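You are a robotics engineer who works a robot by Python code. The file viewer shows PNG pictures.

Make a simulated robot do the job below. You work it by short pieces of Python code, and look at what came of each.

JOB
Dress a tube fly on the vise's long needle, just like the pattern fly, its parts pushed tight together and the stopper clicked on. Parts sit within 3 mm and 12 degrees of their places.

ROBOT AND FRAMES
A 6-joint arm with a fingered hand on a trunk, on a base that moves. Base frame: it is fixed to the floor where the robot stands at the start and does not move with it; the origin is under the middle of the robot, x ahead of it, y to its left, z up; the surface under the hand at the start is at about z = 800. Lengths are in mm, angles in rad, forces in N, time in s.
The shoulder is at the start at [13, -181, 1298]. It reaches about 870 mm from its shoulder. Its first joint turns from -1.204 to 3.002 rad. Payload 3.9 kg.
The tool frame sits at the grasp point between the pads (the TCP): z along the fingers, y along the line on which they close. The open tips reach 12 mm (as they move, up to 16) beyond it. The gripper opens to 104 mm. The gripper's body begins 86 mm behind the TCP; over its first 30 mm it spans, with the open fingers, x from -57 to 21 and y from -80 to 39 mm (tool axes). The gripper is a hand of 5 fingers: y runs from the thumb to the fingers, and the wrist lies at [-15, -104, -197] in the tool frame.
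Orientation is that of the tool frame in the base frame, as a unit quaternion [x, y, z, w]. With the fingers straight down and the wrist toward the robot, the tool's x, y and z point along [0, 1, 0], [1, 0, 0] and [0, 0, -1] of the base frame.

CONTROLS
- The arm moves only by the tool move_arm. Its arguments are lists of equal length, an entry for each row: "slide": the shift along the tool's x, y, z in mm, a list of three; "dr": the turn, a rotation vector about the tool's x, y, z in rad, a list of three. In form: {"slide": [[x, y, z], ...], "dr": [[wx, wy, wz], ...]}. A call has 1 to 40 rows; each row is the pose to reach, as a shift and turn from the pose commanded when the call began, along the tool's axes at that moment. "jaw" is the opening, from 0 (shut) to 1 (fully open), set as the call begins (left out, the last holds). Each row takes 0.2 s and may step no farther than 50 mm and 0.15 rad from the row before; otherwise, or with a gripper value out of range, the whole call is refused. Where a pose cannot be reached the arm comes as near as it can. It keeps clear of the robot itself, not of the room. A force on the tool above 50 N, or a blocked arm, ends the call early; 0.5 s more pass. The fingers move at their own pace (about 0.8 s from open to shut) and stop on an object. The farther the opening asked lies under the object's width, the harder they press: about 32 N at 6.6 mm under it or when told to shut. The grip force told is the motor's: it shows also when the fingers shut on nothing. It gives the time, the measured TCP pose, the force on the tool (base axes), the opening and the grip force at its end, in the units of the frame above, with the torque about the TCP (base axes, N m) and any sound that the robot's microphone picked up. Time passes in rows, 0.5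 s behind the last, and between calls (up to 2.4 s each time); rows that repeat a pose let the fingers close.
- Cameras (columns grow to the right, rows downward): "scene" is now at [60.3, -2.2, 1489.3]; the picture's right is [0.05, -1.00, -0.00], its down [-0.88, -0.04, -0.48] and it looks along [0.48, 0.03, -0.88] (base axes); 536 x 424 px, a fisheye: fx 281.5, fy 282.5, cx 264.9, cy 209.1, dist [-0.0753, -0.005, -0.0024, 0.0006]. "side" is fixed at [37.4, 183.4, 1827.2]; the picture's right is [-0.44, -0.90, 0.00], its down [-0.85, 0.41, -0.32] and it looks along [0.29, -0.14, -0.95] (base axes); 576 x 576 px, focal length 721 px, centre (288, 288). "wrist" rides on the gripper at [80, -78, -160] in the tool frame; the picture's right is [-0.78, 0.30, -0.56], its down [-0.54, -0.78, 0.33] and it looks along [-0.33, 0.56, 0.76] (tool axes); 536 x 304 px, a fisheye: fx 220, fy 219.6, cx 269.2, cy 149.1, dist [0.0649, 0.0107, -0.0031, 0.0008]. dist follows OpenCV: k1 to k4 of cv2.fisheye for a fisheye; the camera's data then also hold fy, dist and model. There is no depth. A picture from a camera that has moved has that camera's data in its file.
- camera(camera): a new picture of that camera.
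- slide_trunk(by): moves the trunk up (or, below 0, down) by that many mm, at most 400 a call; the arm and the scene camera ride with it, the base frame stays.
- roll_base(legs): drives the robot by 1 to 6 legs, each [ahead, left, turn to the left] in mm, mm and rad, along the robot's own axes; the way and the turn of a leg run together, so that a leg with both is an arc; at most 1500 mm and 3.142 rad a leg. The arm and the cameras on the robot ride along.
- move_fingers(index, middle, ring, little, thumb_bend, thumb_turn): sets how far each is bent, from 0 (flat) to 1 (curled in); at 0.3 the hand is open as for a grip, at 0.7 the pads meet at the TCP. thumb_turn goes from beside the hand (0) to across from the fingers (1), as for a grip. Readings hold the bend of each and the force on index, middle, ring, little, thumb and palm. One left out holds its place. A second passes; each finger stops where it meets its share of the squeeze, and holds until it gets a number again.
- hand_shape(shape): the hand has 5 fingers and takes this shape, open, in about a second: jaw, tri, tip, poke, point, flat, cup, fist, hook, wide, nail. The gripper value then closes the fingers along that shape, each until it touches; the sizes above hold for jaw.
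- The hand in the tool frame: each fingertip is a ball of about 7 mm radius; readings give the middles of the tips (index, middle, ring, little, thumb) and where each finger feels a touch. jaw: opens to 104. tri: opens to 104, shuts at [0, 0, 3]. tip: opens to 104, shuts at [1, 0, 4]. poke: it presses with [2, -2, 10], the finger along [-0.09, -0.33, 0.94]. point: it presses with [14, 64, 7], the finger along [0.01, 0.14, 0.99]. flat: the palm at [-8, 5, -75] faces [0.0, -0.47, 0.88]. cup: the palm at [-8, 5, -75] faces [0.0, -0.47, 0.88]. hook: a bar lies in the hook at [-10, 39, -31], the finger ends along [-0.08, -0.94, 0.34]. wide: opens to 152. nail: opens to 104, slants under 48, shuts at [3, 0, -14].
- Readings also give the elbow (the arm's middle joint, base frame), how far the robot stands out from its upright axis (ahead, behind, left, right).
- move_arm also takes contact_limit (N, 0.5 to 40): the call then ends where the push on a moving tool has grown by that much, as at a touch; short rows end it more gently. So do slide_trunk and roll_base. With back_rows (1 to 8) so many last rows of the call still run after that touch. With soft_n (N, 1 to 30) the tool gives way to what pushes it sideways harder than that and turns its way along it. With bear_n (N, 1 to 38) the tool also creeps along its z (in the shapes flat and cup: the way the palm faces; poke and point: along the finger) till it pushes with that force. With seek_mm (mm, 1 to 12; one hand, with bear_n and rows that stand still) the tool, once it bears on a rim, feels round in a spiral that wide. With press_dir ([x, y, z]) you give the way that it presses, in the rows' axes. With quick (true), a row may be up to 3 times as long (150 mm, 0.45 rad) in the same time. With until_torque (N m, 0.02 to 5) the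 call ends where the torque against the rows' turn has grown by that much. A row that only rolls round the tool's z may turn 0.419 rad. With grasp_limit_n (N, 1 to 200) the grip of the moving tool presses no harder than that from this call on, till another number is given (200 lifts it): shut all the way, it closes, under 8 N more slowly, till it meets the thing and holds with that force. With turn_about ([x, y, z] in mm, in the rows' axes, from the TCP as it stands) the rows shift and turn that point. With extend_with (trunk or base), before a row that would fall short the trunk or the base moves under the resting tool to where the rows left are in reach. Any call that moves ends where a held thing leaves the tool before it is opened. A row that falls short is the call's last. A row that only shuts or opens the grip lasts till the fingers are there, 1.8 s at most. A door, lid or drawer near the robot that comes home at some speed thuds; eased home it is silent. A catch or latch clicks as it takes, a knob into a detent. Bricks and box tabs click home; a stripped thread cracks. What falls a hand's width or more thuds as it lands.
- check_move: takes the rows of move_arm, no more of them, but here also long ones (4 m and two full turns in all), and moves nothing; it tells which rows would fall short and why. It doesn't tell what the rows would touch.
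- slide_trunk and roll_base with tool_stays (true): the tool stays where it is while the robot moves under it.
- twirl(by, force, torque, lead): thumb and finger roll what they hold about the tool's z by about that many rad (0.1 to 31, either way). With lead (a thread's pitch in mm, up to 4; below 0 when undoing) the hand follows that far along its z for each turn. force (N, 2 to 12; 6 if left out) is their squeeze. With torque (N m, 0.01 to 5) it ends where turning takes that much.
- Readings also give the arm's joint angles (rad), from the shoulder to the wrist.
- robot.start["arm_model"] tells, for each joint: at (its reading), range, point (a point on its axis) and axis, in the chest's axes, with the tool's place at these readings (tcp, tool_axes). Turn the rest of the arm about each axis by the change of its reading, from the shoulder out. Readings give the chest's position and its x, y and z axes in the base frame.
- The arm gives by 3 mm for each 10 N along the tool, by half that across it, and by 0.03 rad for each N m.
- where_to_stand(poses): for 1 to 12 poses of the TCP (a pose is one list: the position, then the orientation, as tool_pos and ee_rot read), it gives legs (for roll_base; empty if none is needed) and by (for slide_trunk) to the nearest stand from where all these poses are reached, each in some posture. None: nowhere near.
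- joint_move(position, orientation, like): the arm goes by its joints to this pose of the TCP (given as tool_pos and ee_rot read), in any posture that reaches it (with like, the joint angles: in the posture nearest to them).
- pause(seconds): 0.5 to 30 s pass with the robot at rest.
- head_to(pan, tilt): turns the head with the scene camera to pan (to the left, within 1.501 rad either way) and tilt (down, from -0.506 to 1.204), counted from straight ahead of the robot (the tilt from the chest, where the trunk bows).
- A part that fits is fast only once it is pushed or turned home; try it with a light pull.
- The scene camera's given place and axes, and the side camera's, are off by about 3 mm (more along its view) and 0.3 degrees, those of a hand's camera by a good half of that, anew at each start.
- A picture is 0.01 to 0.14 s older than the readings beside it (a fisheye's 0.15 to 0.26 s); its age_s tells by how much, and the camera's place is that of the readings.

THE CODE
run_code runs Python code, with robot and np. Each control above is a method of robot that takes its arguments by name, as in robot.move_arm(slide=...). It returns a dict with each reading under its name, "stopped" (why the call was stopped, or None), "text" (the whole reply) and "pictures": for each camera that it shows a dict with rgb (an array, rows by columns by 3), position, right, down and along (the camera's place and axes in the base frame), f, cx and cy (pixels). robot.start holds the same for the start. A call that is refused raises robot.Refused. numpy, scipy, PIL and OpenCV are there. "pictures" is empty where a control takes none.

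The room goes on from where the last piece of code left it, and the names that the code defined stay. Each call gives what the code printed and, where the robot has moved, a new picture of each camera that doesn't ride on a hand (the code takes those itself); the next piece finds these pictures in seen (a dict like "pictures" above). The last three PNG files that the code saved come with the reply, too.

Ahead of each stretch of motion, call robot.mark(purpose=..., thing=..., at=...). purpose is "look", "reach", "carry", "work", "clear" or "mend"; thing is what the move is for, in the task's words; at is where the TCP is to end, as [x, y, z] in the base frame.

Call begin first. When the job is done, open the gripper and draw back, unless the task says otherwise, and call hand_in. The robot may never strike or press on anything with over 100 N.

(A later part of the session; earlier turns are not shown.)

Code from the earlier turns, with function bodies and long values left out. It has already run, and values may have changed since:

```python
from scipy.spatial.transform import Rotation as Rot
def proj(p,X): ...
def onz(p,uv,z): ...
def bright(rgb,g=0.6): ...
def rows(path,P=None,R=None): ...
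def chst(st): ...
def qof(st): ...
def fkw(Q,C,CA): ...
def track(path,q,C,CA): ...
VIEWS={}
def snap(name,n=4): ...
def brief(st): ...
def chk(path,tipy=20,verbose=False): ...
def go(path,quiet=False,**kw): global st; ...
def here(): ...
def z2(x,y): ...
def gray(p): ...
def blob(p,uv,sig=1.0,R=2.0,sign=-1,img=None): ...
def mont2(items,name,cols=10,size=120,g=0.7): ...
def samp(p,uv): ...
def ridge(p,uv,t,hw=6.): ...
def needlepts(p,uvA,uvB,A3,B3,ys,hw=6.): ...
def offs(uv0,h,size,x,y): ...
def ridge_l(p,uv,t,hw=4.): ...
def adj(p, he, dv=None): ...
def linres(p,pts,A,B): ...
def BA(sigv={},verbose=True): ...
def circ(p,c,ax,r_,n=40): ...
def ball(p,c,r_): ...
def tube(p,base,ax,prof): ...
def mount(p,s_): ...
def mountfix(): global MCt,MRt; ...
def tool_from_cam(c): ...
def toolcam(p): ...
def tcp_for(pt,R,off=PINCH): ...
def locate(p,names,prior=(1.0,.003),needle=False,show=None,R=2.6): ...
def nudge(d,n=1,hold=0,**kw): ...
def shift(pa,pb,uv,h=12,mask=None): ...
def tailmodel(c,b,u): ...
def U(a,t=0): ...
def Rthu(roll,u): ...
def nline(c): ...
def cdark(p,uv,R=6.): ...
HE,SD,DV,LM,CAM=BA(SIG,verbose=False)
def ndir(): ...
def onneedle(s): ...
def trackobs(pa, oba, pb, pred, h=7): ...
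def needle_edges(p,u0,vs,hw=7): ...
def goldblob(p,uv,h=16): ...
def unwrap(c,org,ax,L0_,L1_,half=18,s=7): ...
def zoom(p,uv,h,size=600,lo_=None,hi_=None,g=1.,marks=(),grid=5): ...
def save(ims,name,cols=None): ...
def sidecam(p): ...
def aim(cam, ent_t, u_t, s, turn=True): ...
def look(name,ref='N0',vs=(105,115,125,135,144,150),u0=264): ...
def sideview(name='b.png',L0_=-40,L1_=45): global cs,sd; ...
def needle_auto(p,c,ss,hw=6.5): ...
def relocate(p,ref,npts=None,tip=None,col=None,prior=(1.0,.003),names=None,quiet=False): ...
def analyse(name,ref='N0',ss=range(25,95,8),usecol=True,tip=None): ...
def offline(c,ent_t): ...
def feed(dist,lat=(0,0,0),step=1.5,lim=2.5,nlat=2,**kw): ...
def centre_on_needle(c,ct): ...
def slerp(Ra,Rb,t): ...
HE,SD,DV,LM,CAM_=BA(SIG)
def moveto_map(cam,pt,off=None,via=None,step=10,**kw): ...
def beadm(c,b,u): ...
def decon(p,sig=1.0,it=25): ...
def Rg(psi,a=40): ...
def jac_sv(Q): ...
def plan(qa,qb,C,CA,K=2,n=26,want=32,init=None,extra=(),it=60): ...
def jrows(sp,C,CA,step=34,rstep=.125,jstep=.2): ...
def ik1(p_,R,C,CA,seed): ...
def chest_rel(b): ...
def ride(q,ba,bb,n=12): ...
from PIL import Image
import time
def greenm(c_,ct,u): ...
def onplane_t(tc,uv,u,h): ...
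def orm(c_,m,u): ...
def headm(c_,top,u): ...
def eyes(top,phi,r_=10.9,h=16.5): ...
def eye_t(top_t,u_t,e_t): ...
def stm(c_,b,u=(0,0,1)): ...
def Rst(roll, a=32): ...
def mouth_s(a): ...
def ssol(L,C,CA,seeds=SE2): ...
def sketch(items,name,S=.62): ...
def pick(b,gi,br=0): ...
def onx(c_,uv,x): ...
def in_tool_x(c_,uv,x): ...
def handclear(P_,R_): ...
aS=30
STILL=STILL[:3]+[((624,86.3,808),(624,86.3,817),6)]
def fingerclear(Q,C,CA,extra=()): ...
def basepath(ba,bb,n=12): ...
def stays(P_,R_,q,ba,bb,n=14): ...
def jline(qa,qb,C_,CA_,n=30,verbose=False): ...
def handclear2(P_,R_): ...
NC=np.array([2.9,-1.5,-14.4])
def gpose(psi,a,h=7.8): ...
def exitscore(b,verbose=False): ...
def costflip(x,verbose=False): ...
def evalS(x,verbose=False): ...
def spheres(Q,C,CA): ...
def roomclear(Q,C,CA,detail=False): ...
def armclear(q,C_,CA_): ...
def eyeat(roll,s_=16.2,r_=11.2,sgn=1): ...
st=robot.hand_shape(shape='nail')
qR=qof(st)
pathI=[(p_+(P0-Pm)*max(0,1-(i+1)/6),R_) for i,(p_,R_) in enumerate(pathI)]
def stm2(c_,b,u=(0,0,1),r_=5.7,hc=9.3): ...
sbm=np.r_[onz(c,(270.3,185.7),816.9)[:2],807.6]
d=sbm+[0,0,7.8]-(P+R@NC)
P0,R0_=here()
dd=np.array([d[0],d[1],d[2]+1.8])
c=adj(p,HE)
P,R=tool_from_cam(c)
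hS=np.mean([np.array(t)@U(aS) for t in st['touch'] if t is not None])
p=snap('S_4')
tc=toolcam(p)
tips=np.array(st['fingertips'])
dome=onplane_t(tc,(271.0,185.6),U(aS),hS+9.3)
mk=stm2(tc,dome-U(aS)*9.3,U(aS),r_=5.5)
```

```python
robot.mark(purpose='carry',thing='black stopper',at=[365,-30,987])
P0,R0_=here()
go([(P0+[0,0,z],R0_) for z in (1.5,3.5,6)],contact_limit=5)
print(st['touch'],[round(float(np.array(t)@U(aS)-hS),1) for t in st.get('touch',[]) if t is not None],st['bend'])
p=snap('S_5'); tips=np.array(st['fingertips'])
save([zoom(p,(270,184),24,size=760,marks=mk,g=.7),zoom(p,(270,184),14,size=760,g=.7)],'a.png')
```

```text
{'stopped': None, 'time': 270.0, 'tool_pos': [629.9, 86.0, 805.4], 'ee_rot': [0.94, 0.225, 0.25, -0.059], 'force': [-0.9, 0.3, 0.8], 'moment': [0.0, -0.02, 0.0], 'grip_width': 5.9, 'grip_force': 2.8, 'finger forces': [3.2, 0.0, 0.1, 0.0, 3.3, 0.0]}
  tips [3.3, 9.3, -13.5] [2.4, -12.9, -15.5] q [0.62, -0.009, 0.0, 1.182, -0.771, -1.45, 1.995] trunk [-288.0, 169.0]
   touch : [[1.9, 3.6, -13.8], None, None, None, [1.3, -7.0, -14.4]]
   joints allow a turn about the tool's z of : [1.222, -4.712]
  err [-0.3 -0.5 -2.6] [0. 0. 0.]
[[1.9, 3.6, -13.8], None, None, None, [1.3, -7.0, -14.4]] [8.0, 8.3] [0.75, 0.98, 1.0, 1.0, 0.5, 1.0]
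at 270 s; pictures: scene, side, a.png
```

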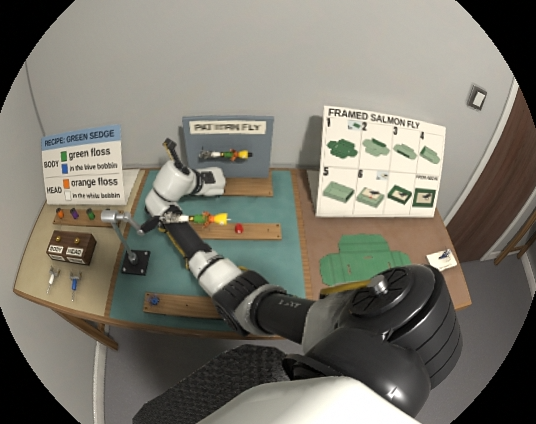

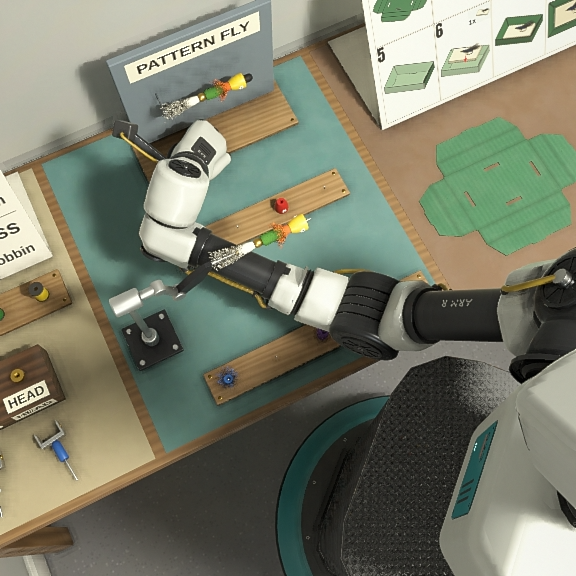

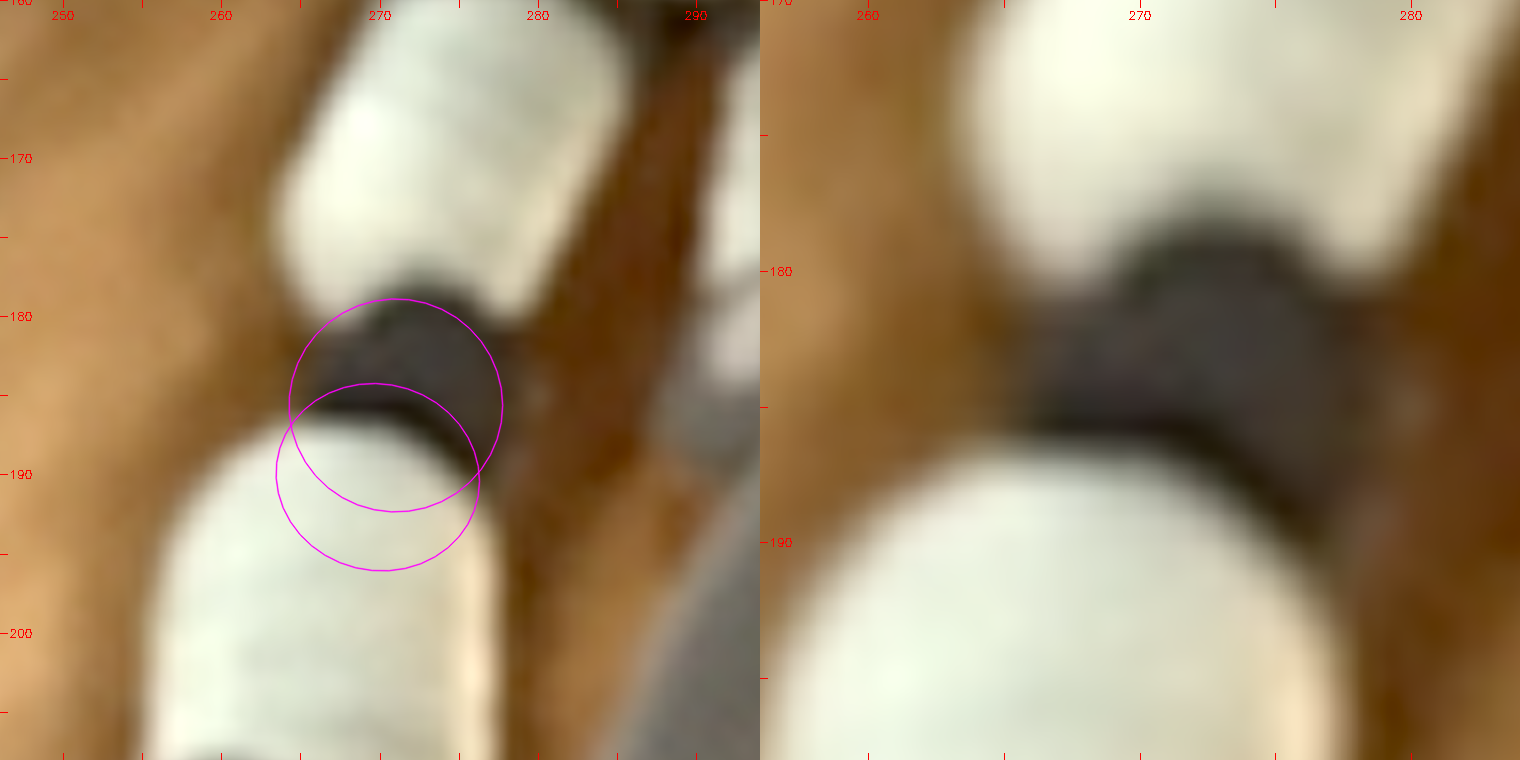

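```python
P0,R0_=here()
go([(P0+[0,0,z],R0_) for z in (2.5,5.5,9)],contact_limit=5)
print(st['touch'],[round(float(np.array(t)@U(aS)-hS),1) for t in st.get('touch',[]) if t is not None],st['bend'])
p=snap('S_6'); tips=np.array(st['fingertips'])
save([zoom(p,(270,184),24,size=760,marks=mk,g=.7),zoom(p,(270,184),14,size=760,g=.7)],'a.png')
print(armclear(qof(st),*chst(st)))
```

```text
{'stopped': None, 'time': 271.1, 'tool_pos': [629.0, 86.8, 815.0], 'ee_rot': [0.94, 0.225, 0.25, -0.059], 'force': [-0.1, 0.1, 0.3], 'moment': [0.04, 0.05, 0.02], 'grip_width': 6.3, 'grip_force': 2.7, 'finger forces': [3.3, 0.0, 0.0, 0.0, 3.2, 0.0]}
  tips [3.1, 8.6, -13.8] [2.4, -12.9, -15.5] q [0.627, -0.009, 0.0, 1.197, -0.77, -1.464, 1.979] trunk [-288.0, 169.0]
   touch : [[1.9, 4.6, -13.5], None, None, None, [1.3, -7.0, -14.3]]
   joints allow a turn about the tool's z of : [1.222, -4.712]
  err [-0.9  0.8  0.6] [0. 0. 0.]
[[1.9, 4.6, -13.5], None, None, None, [1.3, -7.0, -14.3]] [7.8, 8.2] [0.75, 0.97, 0.99, 1.0, 0.5, 1.0]
22.00926249571213
at 273 s; pictures: scene, side, a.png
```

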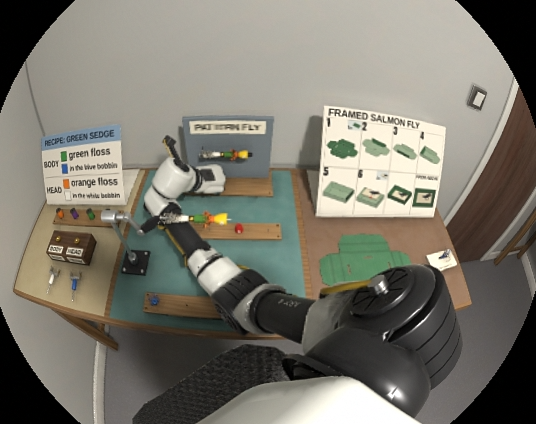

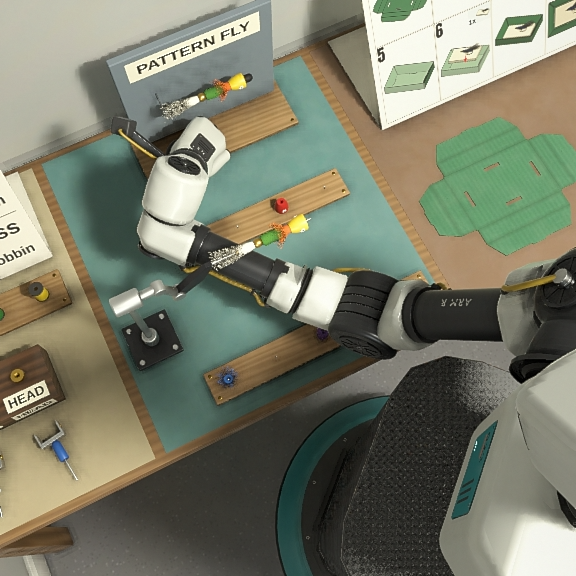

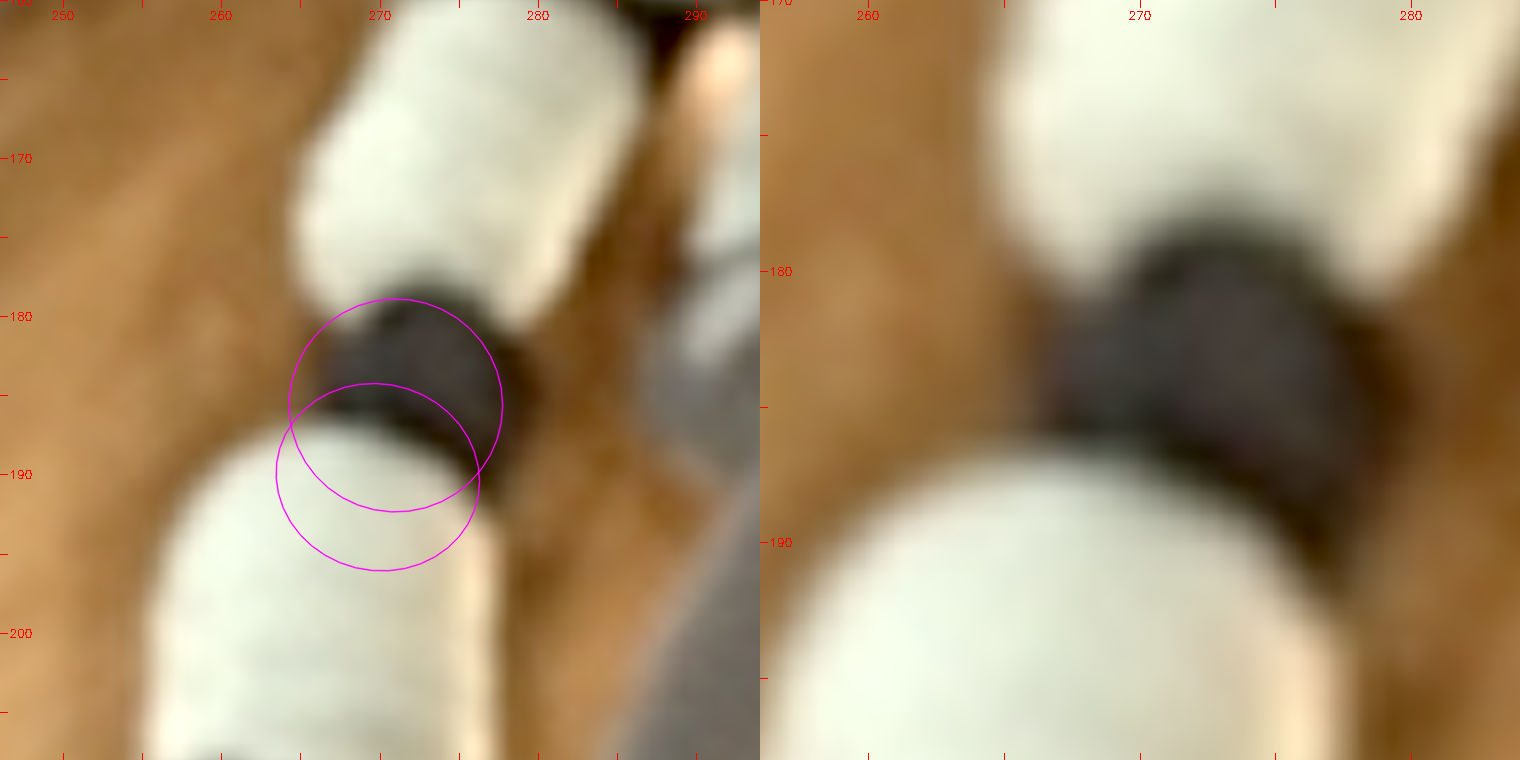

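```python
CS,CAS=chst(st); qa=qof(st); STILL=STILL[:3]
u_s=U(aS); dome=onplane_t(tc,(272.8,184.6),u_s,hS+9.3); mouthS=dome-u_s*9.3; print(dome,mouthS)
rollS=10; Rt_=Rst(rollS,aS); Pt=onneedle(-22)-Rt_@mouthS
qt0=ik1(Pt,Rt_,CS,CAS,[-.8,.9,2.,-2.,-.9,-1.5]); print(Pt,qt0)
Qi=track(pathI,qR,CS,CAS)[0]; Pi=np.array([p_ for p_,_ in pathI]); print(Pi.round().tolist())
qout=Qi[6]
t0=time.time()
sp2=plan(qout,qt0,CS,CAS,K=3,n=36,want=32,it=90); print(time.time()-t0)
```

```text
[  1.91  -0.81 -15.24] [-2.74 -0.81 -7.19]
[367.57 -25.57 989.88] [-0.77  0.99  2.07 -1.96 -0.89 -1.55]
[[474.0, -145.0, 846.0], [487.0, -142.0, 845.0], [505.0, -138.0, 844.0], [523.0, -134.0, 843.0], [541.0, -130.0, 841.0], [558.0, -125.0, 839.0], [576.0, -120.0, 836.0], [595.0, -118.0, 835.0], [613.0, -119.0, 834.0], [627.0, -122.0, 829.0], [628.0, -118.0, 824.0], [623.0, -104.0, 820.0], [616.0, -87.0, 820.0], [611.0, -69.0, 822.0], [607.0, -51.0, 824.0], [605.0, -32.0, 825.0], [604.0, -13.0, 825.0], [606.0, 5.0, 824.0], [608.0, 24.0, 822.0], [611.0, 42.0, 819.0], [614.0, 60.0, 816.0], [616.0, 74.0, 813.0], [617.0, 81.0, 812.0]]
cost 3.8 room 28 fing 24 sv 33 lim 0.24 body 110
29.128495454788208
at 273 s; pictures: none, as the robot has not moved
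```

```python
t0=time.time()
ini=[Qi[16],Qi[11],Qi[7],sp2(.2),sp2(.47),sp2(.74)]
sp3=plan(qa,qt0,CS,CAS,K=6,n=64,want=30,init=ini,it=70); print(time.time()-t0)
pw=jrows(sp3,CS,CAS,step=20,jstep=.24,rstep=.135); Q=chk(pw,verbose=True); print(fingerclear(Q,CS,CAS).round()); print(roomclear(Q,CS,CAS,detail=True).argmin(1))
```

```text
cost 10.9 room 14 fing 19 sv 32 lim 0.21 body 38
76.30593991279602
0 [627.  81. 818.] [ 0.62 -0.01  1.2  -0.78 -1.49  2.  ] e0.0 m0.39 sv97 body40 room16 tips89 dq0.03
1 [623.  66. 819.] [ 0.61 -0.    1.21 -0.8  -1.54  2.04] e0.0 m0.40 sv98 body39 room20 tips88 dq0.05
2 [617.  48. 821.] [ 0.6   0.01  1.23 -0.83 -1.6   2.09] e0.0 m0.41 sv99 body38 room26 tips86 dq0.06
3 [613.  28. 823.] [ 0.59  0.02  1.24 -0.84 -1.65  2.14] e0.0 m0.36 sv100 body39 room29 tips84 dq0.05
4 [610.   9. 823.] [ 0.57  0.05  1.26 -0.83 -1.7   2.16] e0.0 m0.31 sv101 body41 room30 tips84 dq0.05
5 [609. -11. 823.] [ 0.56  0.08  1.28 -0.8  -1.74  2.17] e0.0 m0.27 sv103 body44 room33 tips84 dq0.04
6 [610. -30. 823.] [ 0.55  0.12  1.31 -0.76 -1.77  2.17] e0.0 m0.24 sv104 body50 room31 tips85 dq0.04
7 [612. -50. 821.] [ 0.53  0.16  1.34 -0.7  -1.79  2.15] e0.0 m0.22 sv104 body57 room29 tips87 dq0.06
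8 [616. -69. 820.] [ 0.5   0.21  1.38 -0.64 -1.8   2.13] e0.0 m0.21 sv104 body65 room27 tips89 dq0.07
9 [619. -89. 820.] [ 0.46  0.27  1.43 -0.56 -1.8   2.11] e0.0 m0.21 sv102 body75 room24 tips92 dq0.08
10 [ 622. -108.  820.] [ 0.39  0.34  1.51 -0.46 -1.77  2.09] e0.0 m0.23 sv98 body88 room29 tips96 dq0.09
11 [ 622. -125.  824.] [ 0.28  0.43  1.65 -0.35 -1.71  2.07] e0.0 m0.30 sv89 body108 room38 tips100 dq0.13
12 [ 615. -128.  831.] [ 0.16  0.51  1.78 -0.27 -1.63  2.06] e0.0 m0.38 sv80 body125 room33 tips98 dq0.13
13 [ 602. -124.  839.] [ 0.04  0.56  1.9  -0.23 -1.55  2.07] e0.0 m0.46 sv72 body138 room29 tips93 dq0.12
14 [ 585. -118.  847.] [-0.06  0.6   2.   -0.25 -1.47  2.09] e0.0 m0.52 sv64 body145 room30 tips92 dq0.11
15 [ 569. -113.  857.] [-0.15  0.61  2.07 -0.3  -1.4   2.12] e0.0 m0.44 sv59 body148 room35 tips86 dq0.09
16 [ 553. -109.  868.] [-0.23  0.61  2.13 -0.39 -1.34  2.14] e0.0 m0.38 sv55 body149 room38 tips76 dq0.08
17 [ 538. -106.  880.] [-0.3   0.61  2.18 -0.49 -1.28  2.13] e0.0 m0.34 sv51 body148 room44 tips71 dq0.10
18 [ 524. -103.  894.] [-0.36  0.61  2.21 -0.6  -1.22  2.1 ] e0.0 m0.30 sv48 body146 room47 tips71 dq0.11
19 [ 514. -100.  905.] [-0.41  0.6   2.24 -0.69 -1.17  2.04] e0.0 m0.28 sv45 body137 room38 tips75 dq0.09
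20 [507. -97. 914.] [-0.43  0.61  2.25 -0.76 -1.13  1.97] e0.0 m0.26 sv43 body131 room32 tips79 dq0.08
21 [501. -94. 920.] [-0.45  0.61  2.26 -0.81 -1.1   1.88] e0.0 m0.25 sv42 body128 room29 tips82 dq0.09
22 [497. -92. 926.] [-0.47  0.62  2.27 -0.86 -1.07  1.79] e0.0 m0.25 sv40 body125 room29 tips86 dq0.09
23 [494. -91. 930.] [-0.48  0.63  2.27 -0.9  -1.05  1.7 ] e0.0 m0.24 sv39 body124 room30 tips89 dq0.09
24 [491. -90. 934.] [-0.5   0.64  2.27 -0.94 -1.03  1.6 ] e0.0 m0.24 sv38 body122 room34 tips91 dq0.09
25 [489. -90. 937.] [-0.51  0.65  2.28 -0.97 -1.    1.51] e0.0 m0.24 sv37 body120 room39 tips94 dq0.10
26 [487. -90. 940.] [-0.52  0.66  2.28 -1.01 -0.99  1.41] e0.0 m0.24 sv36 body118 room46 tips96 dq0.10
27 [485. -90. 942.] [-0.53  0.68  2.27 -1.03 -0.97  1.32] e0.0 m0.24 sv35 body117 room54 tips99 dq0.10
28 [484. -91. 944.] [-0.55  0.69  2.27 -1.06 -0.95  1.22] e0.0 m0.24 sv34 body115 room57 tips102 dq0.10
29 [483. -91. 946.] [-0.56  0.71  2.27 -1.09 -0.93  1.13] e0.0 m0.24 sv34 body114 room56 tips104 dq0.09
30 [481. -92. 947.] [-0.58  0.72  2.27 -1.11 -0.92  1.03] e0.0 m0.25 sv33 body113 room52 tips107 dq0.09
31 [479. -93. 948.] [-0.59  0.74  2.26 -1.14 -0.9   0.94] e0.0 m0.25 sv33 body112 room48 tips110 dq0.09
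32 [478. -94. 949.] [-0.61  0.76  2.26 -1.16 -0.89  0.85] e0.0 m0.25 sv33 body112 room44 tips113 dq0.09
33 [476. -94. 950.] [-0.63  0.78  2.26 -1.19 -0.88  0.76] e0.0 m0.26 sv32 body111 room41 tips116 dq0.09
34 [474. -94. 951.] [-0.65  0.8   2.25 -1.21 -0.87  0.66] e0.0 m0.26 sv32 body111 room39 tips119 dq0.09
35 [471. -94. 951.] [-0.66  0.82  2.25 -1.24 -0.85  0.57] e0.0 m0.27 sv32 body110 room37 tips121 dq0.09
36 [469. -94. 952.] [-0.68  0.84  2.24 -1.26 -0.84  0.48] e0.0 m0.27 sv32 body110 room31 tips118 dq0.09
37 [466. -93. 953.] [-0.7   0.86  2.24 -1.28 -0.83  0.39] e0.0 m0.28 sv32 body110 room30 tips115 dq0.09
38 [463. -92. 954.] [-0.72  0.88  2.23 -1.31 -0.83  0.3 ] e0.0 m0.28 sv32 body110 room33 tips112 dq0.09
39 [460. -90. 955.] [-0.74  0.9   2.22 -1.33 -0.82  0.21] e0.0 m0.29 sv32 body110 room31 tips108 dq0.09
40 [456. -88. 956.] [-0.76  0.92  2.22 -1.36 -0.81  0.11] e0.0 m0.30 sv33 body110 room31 tips105 dq0.09
41 [452. -85. 957.] [-0.77  0.93  2.21 -1.38 -0.8   0.02] e0.0 m0.30 sv33 body111 room30 tips101 dq0.09
42 [448. -82. 958.] [-0.79  0.95  2.2  -1.41 -0.8  -0.08] e0.0 m0.31 sv34 body111 room29 tips97 dq0.09
43 [444. -79. 960.] [-0.8   0.97  2.2  -1.44 -0.8  -0.17] e0.0 m0.32 sv35 body112 room29 tips92 dq0.09
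44 [439. -76. 962.] [-0.81  0.98  2.19 -1.47 -0.79 -0.27] e0.0 m0.32 sv36 body112 room31 tips88 dq0.10
45 [435. -72. 964.] [-0.82  0.99  2.18 -1.5  -0.79 -0.36] e0.0 m0.33 sv37 body113 room34 tips83 dq0.10
46 [430. -68. 966.] [-0.83  1.    2.17 -1.53 -0.79 -0.46] e0.0 m0.32 sv38 body114 room38 tips77 dq0.10
47 [425. -64. 969.] [-0.83  1.01  2.16 -1.57 -0.8  -0.56] e0.0 m0.32 sv40 body115 room41 tips70 dq0.10
48 [419. -60. 972.] [-0.84  1.01  2.16 -1.6  -0.8  -0.65] e0.0 m0.32 sv42 body115 room40 tips63 dq0.10
49 [414. -56. 975.] [-0.83  1.02  2.15 -1.64 -0.81 -0.75] e0.0 m0.32 sv43 body116 room38 tips56 dq0.10
50 [408. -52. 978.] [-0.83  1.02  2.14 -1.68 -0.81 -0.85] e0.0 m0.32 sv45 body117 room37 tips48 dq0.10
51 [402. -48. 981.] [-0.83  1.02  2.13 -1.71 -0.82 -0.95] e0.0 m0.32 sv47 body118 room36 tips40 dq0.10
52 [397. -44. 984.] [-0.82  1.02  2.12 -1.75 -0.83 -1.04] e0.0 m0.33 sv49 body119 room34 tips33 dq0.10
53 [391. -41. 986.] [-0.81  1.01  2.11 -1.79 -0.84 -1.14] e0.0 m0.34 sv50 body120 room33 tips27 dq0.10
54 [385. -37. 988.] [-0.81  1.01  2.1  -1.83 -0.85 -1.24] e0.0 m0.35 sv52 body121 room32 tips21 dq0.10
55 [379. -33. 989.] [-0.8   1.    2.09 -1.87 -0.86 -1.34] e0.0 m0.36 sv54 body122 room31 tips16 dq0.10
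56 [374. -30. 990.] [-0.79  1.    2.08 -1.91 -0.88 -1.43] e0.0 m0.37 sv55 body123 room29 tips10 dq0.10
57 [370. -27. 990.] [-0.78  1.    2.07 -1.94 -0.88 -1.51] e0.0 m0.37 sv56 body123 room28 tips7 dq0.07
58 [368. -26. 990.] [-0.77  0.99  2.07 -1.96 -0.89 -1.55] e0.0 m0.38 sv57 body124 room28 tips5 dq0.04
[ 23.  28.  30.  31.  32.  32.  31.  30.  29.  29.  30.  33.  36.  40.  48.  54.  59.  64.  70.  76.  81.  85.  89.  93.  95.  97.  99. 101. 103. 105. 101.
  95.  90.  85.  81.  78.  76.  74.  71.  64.  57.  51.  47.  43.  41.  40.  40.  40.  41.  43.  44.  45.  43.  38.  33.  30.  27.  25.  25.]
[15 15 15  2  2 15 15 15 20  1 20  1 17 16 16 17 17 17 11 11 11 11 11 11 11 11 11 11  6  6 15 15 15 15 15 11 11 11 16 16 16 17 17 17 17 17 17 17  6  6  6  6  6
  6  6  6  6  6  6]
at 273 s; pictures: none, as the robot has not moved
```

```python
P0,R0_=here(); Pm,Rm=fkw(qa,CS,CAS)[0]; print(P0-Pm)
pw2=[(p_+(P0-Pm)*max(0,1-(i+1)/8),R_) for i,(p_,R_) in enumerate(pw)]
robot.mark(purpose='carry',thing='black stopper',at=Pt.round().tolist())
go(pw2[:27])
print(st.get('touch'),st['chest position'])
p=snap('S_7')
mk=stm2(tc,mouthS,u_s,r_=5.5)
save([zoom(p,(270,184),24,size=760,marks=mk,g=.7),zoom(p,(270,184),14,size=760,g=.7)],'a.png')
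sideview('b.png',-115,25)
Q=chk(pw2[27:])
```

```text
[ 0.2  -1.41 -2.77]
{'stopped': None, 'time': 279.2, 'tool_pos': [487.0, -91.2, 939.8], 'ee_rot': [0.559, 0.704, 0.287, 0.331], 'force': [0.6, -0.4, 0.6], 'moment': [0.0, -0.01, 0.01], 'grip_width': 7.0, 'grip_force': 3.3, 'finger forces': [3.1, 0.0, 0.0, 0.0, 3.1, 0.1]}
  tips [3.1, 8.6, -13.8] [3.4, -13.4, -16.4] q [-0.511, 0.653, 0.0, 2.278, -1.007, -0.977, 1.396] trunk [-288.0, 169.0]
   touch : [[1.6, 5.4, -14.6], None, None, None, [1.6, -6.9, -14.4]]
   joints allow a turn about the tool's z of : [1.047, -0.175]
  err [-0.08 -1.36  0.08] [ 0.21 -0.21  0.19]
[[1.6, 5.4, -14.6], None, None, None, [1.6, -6.9, -14.4]] [-63.2, -63.0, 1182.9]
n32 e0.0 m0.24 sv32 body110 room28 tips5 dq0.10 [-0.77  0.99  2.07 -1.96 -0.88 -1.55]
at 279 s; pictures: scene, side, a.png, b.png
```

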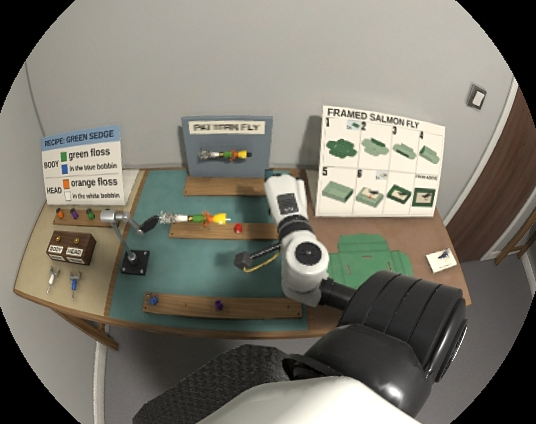

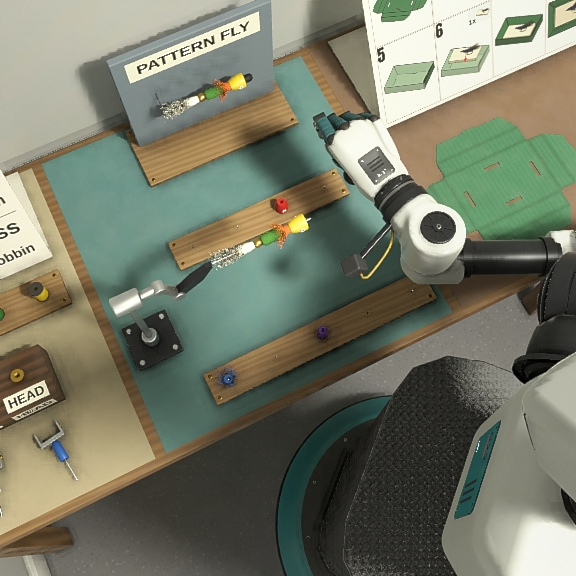

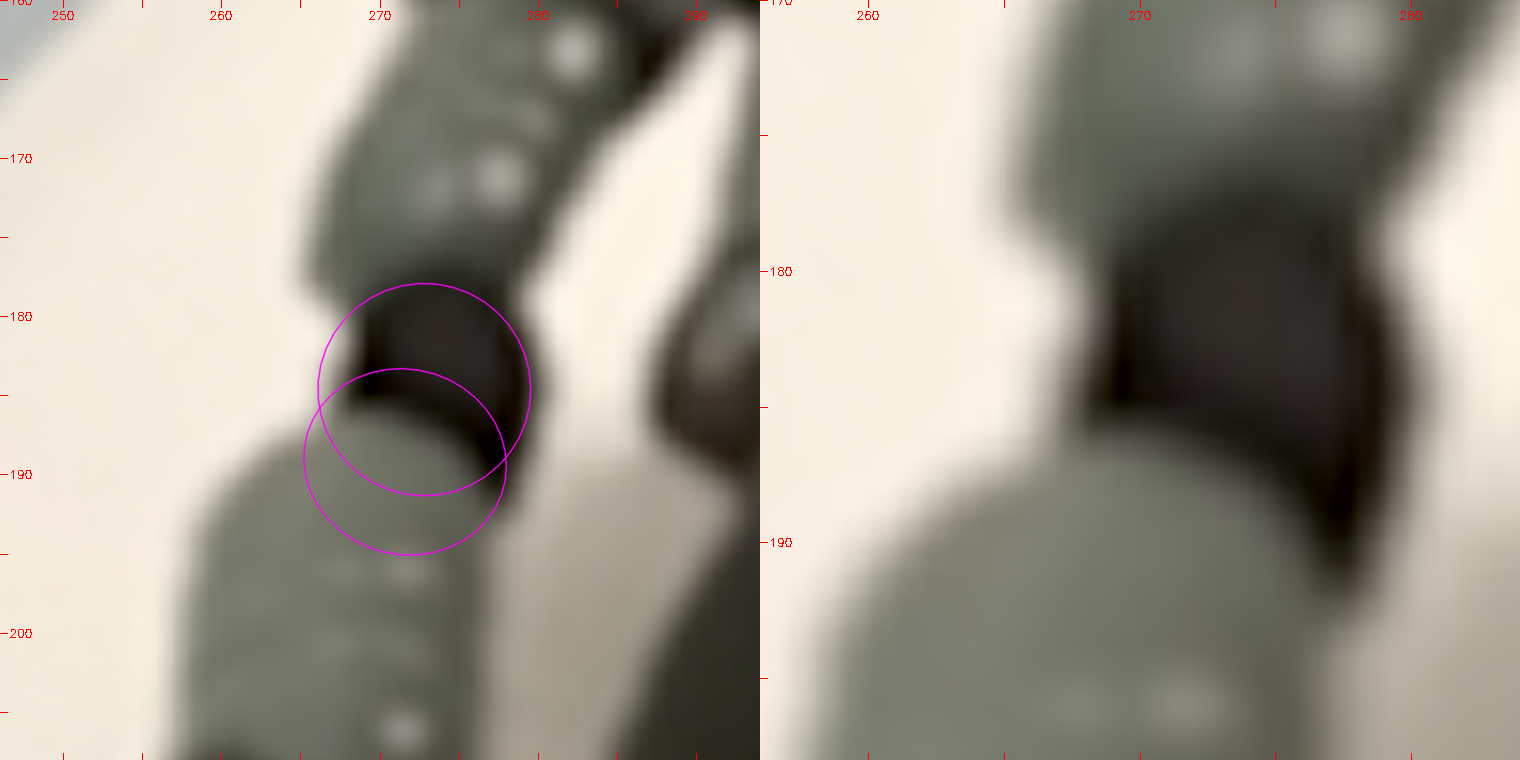

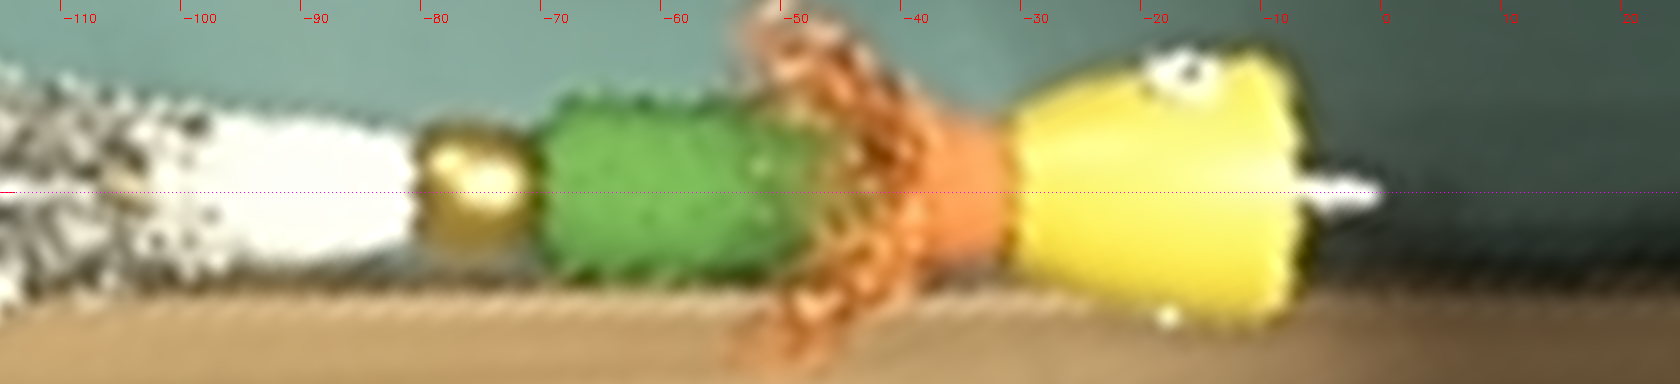

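```python
P0,R0_=here(); r=robot.check_move(**rows(pw2[27:],P0,R0_)); print(r['text'][:200])
assert 'every row is in reach' in r['text']
go(pw2[27:]+[pw2[-1]])
print(st.get('touch'),st['chest position'])
p=snap('SN0'); c=adj(p,HE)
mk=stm2(tc,mouthS,u_s,r_=5.5)+headm(c,onneedle(32.5),ndir())+[proj(c,LM['tip'])]
save([zoom(p,(268,196),32,size=760,marks=mk,g=.7),zoom(p,(268,196),32,size=760,g=.7)],'a.png')
sideview('b.png',-60,70)
Image.fromarray(bright(p['rgb'],.8)).resize((1608,912),Image.BICUBIC).save('c.png')
```

```text
would fall short: row 25 (row 25: the arm would meet the robot's body; short by 5.0 mm and 3.77 rad; another posture of the arm reaches the last pose; with extend_with the robot looks for a place from
Traceback (most recent call last):
  File "code198", line 2, in <module>
    assert 'every row is in reach' in r['text']
           ^^^^^^^^^^^^^^^^^^^^^^^^^^^^^^^^^^^^
AssertionError
at 279 s; pictures: scene, side
```

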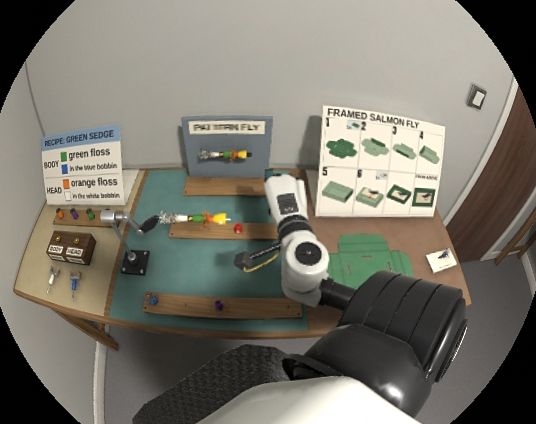

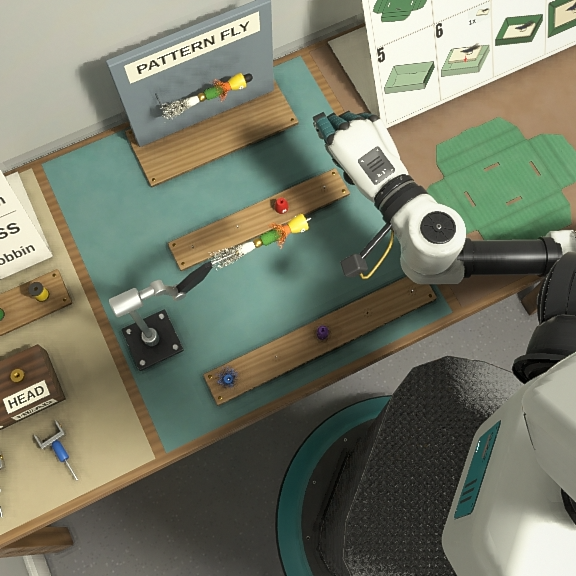

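```python
def rows(path,P=None,R=None):
    dr=[]; prev=np.zeros(3)
    for _,r in path:
        v=Rot.from_matrix(R.T@r).as_rotvec(); n_=np.linalg.norm(v)
        if n_>1e-6:
            v2=v-2*np.pi*v/n_
            if np.linalg.norm(v2-prev)<np.linalg.norm(v-prev): v=v2
        dr.append(v.round(5).tolist()); prev=v
    return dict(slide=[(R.T@(np.array(p)-P)).round(3).tolist() for p,_ in path],dr=dr)
rw=rows(pw2[27:],P0,R0_); print(np.linalg.norm(np.diff(np.vstack([[0,0,0],rw['dr']]),axis=0),axis=1).round(3),np.linalg.norm(rw['dr'][-1]))
r=robot.check_move(**rw); print(r['text'][:400])
```

```text
[0.14 0.13 0.13 0.13 0.13 0.13 0.13 0.13 0.13 0.13 0.13 0.13 0.13 0.13 0.13 0.13 0.13 0.14 0.14 0.14 0.14 0.14 0.14 0.15 0.15 0.16 0.16 0.17 0.18 0.18 0.14
 0.08] 3.9454800796481027
every row is in reach
fingertips at the last pose, as now bent (base frame): [[377.0, -38.0, 984.0], [359.0, -67.0, 956.0], [354.0, -66.0, 939.0], [350.0, -65.0, 926.0], [355.0, -41.0, 986.0]]
at 279 s; pictures: scene, side
```

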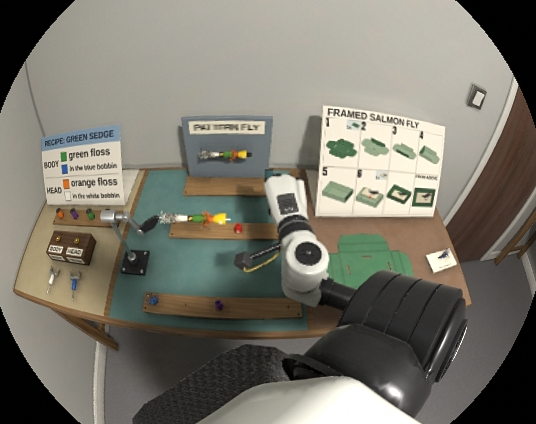

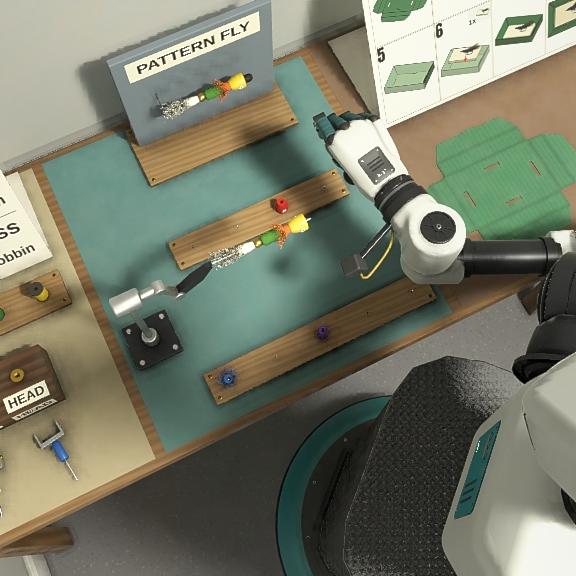

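```python
sl=np.vstack([[0,0,0],rw['slide']]); dr=np.vstack([[0,0,0],rw['dr']])
t=np.r_[0,np.cumsum(np.linalg.norm(np.diff(dr,axis=0),axis=1))]
w_=np.ones(35); w_[[0,-1]]=.45; w_[[1,-2]]=.8; uu=np.cumsum(w_)/w_.sum()*t[-1]
sl2=np.array([np.interp(uu,t,sl[:,k]) for k in range(3)]).T; dr2=np.array([np.interp(uu,t,dr[:,k]) for k in range(3)]).T
print(np.linalg.norm(np.diff(dr2,axis=0),axis=1).max())
sl2=np.vstack([sl2,sl2[-1]]); dr2=np.vstack([dr2,dr2[-1]])
st=robot.move_arm(slide=sl2.round(3).tolist(),dr=dr2.round(5).tolist()); brief(st); print(here()[0]-Pt,np.degrees(Rot.from_matrix(here()[1]@Rt_.T).as_rotvec()))
p=snap('SN0'); c=adj(p,HE)
mk=stm2(tc,mouthS,u_s,r_=5.5)+headm(c,onneedle(32.5),ndir())+[proj(c,LM['tip'])]
save([zoom(p,(268,196),32,size=760,marks=mk,g=.7),zoom(p,(268,196),32,size=760,g=.7)],'a.png')
sideview('b.png',-60,70)
Image.fromarray(bright(p['rgb'],.8)).resize((1608,912),Image.BICUBIC).save('c.png')
```

```text
0.13358203367805518
{'stopped': None, 'time': 286.5, 'tool_pos': [368.8, -25.4, 989.7], 'ee_rot': [-0.407, -0.297, -0.578, 0.641], 'force': [0.7, -0.2, 0.2], 'moment': [-0.07, 0.0, -0.02], 'grip_width': 6.6, 'grip_force': 2.7, 'finger forces': [2.4, 0.0, 0.1, 0.0, 2.5, 0.0]}
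  tips [3.1, 8.6, -13.8] [3.4, -12.8, -15.2] q [-0.757, 0.979, 0.0, 2.077, -1.957, -0.864, -1.56] trunk [-288.0, 169.0]
   touch : [[2.4, 4.9, -13.1], None, None, None, [2.0, -6.8, -15.5]]
   joints allow a turn about the tool's z of : [0.349, -2.094]
[ 1.23  0.17 -0.18] [-0.02  0.29 -0.03]
at 287 s; pictures: scene, side, a.png, b.png, c.png
```

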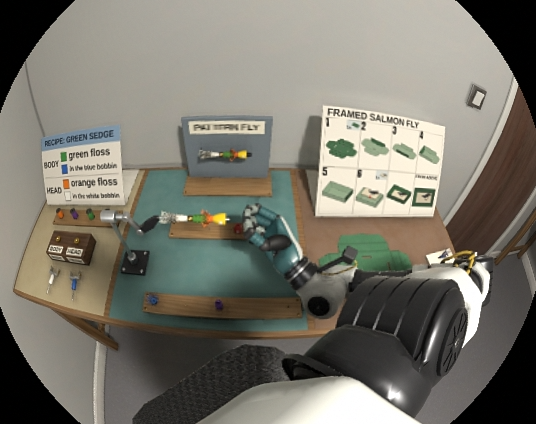

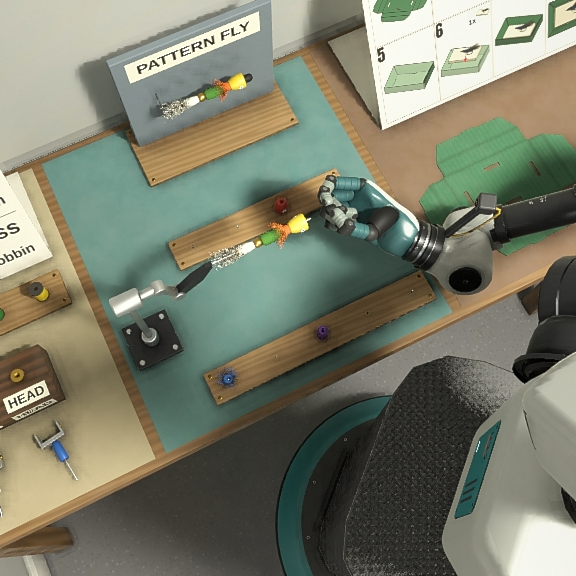

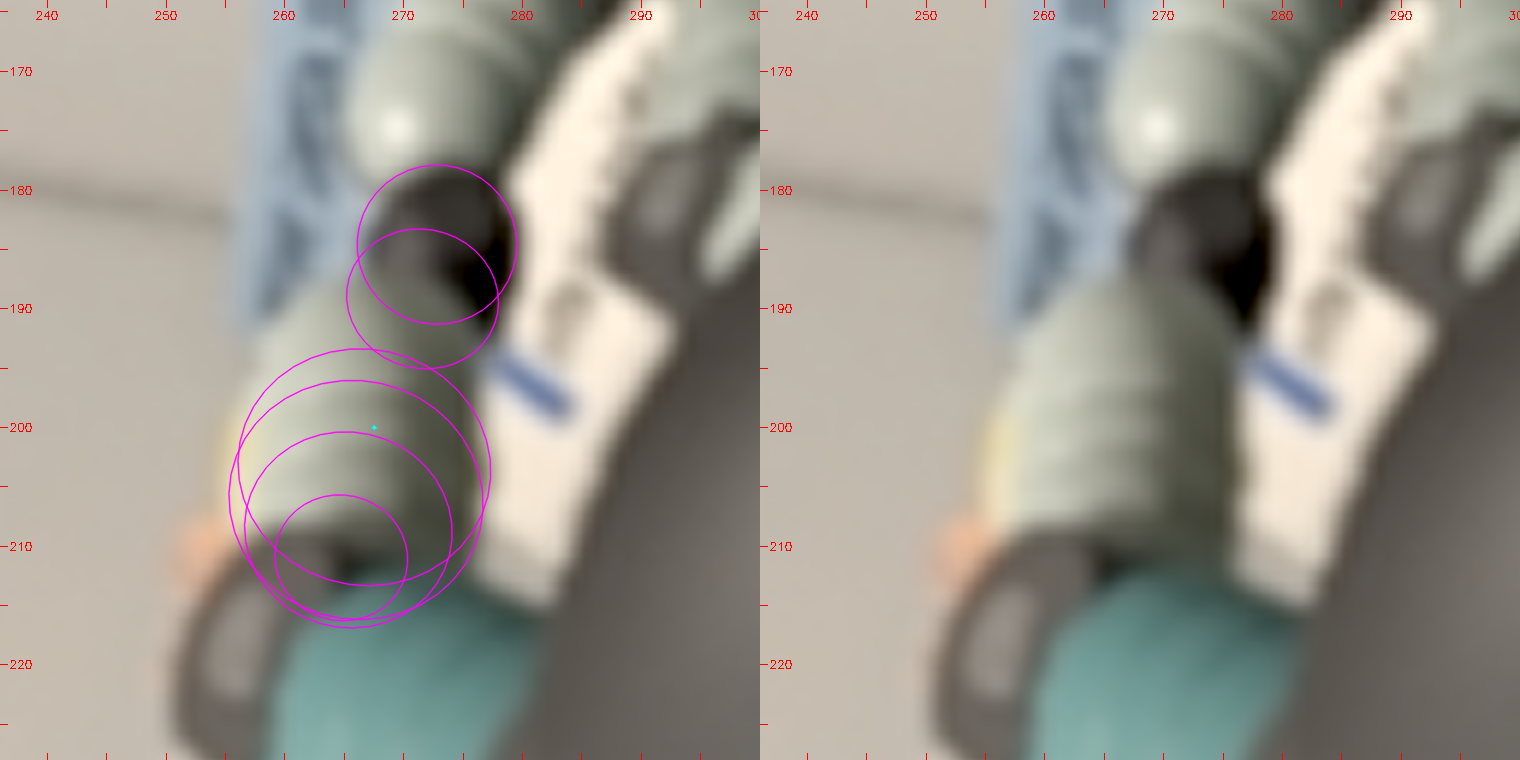

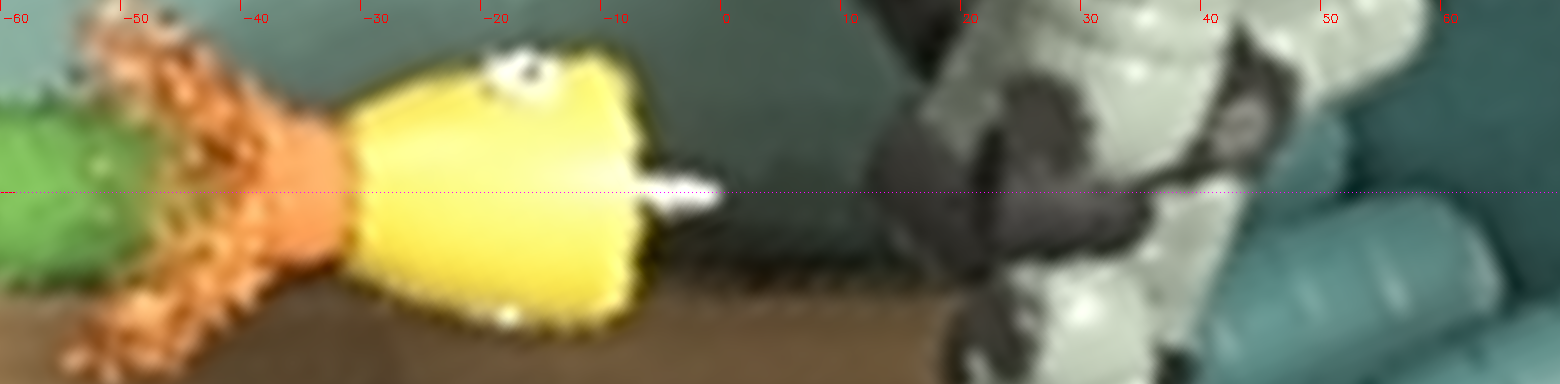

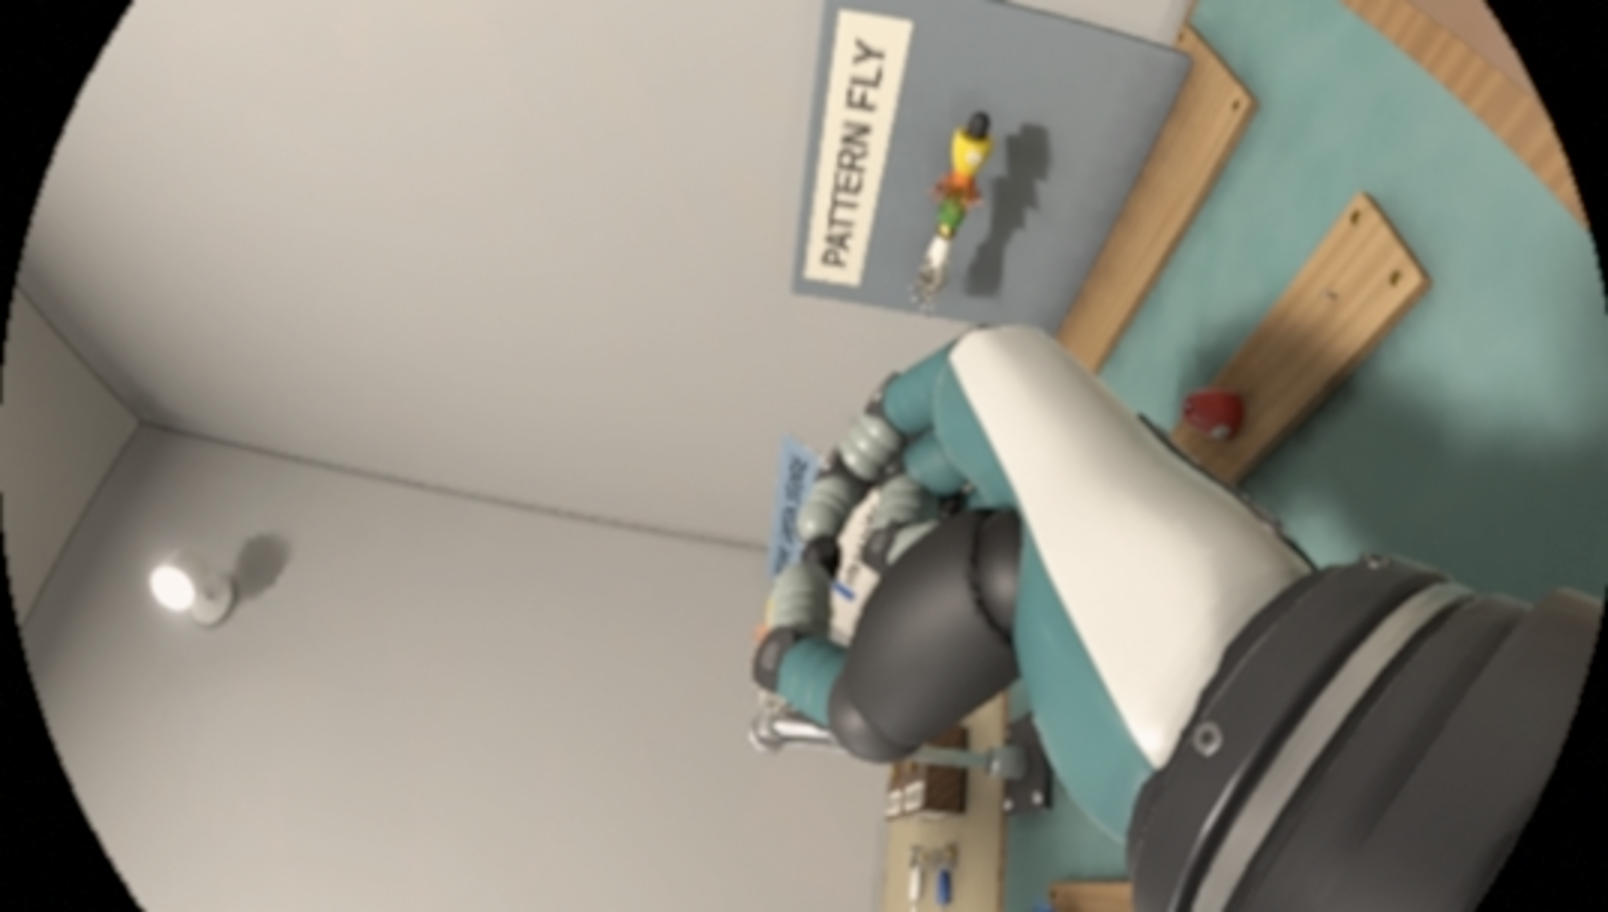

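```python
p=VIEWS['SN0']
c,ob=locate(p,['fC','fD','pB','peye','redh'])
d=offline(c,mouthS)
c0=adj(p,HE); d0=offline(c0,mouthS)
P,R=tool_from_cam(c); print(P, R@u_s, ndir())
cam=tc
print(type(tc))
ims=[zoom(p,(268,175),40,size=700,marks=headm(c,onneedle(32.5),ndir())+[proj(c,LM['tip'])]+stm2(c,P+R@mouthS,R@u_s,5.5)), zoom(p,(268,175),40,size=700)]
save(ims,'a.png')
sideview('b.png',-40,45)
```

```text
locate [-0.31 -0.32 -0.55  2.51 -0.64 -1.87] {'fC': [-0.0, 0.1], 'fD': [0.0, 0.2], 'pB': [-0.1, 0.7], 'peye': [-1.5, -1.5], 'redh': [0.8, -0.4]}
mouth s=-22.6 off line: base [ 1.67  0.02 -1.34] tool [-0.9   1.88 -0.49]
mouth s=-22.1 off line: base [ 1.65  0.02 -1.27] tool [-0.84  1.85 -0.46]
[369.28 -26.16 988.55] [-0. -1. -0.] [-0.01  1.    0.  ]
<class 'dict'>
at 287 s; pictures: a.png, b.png
```

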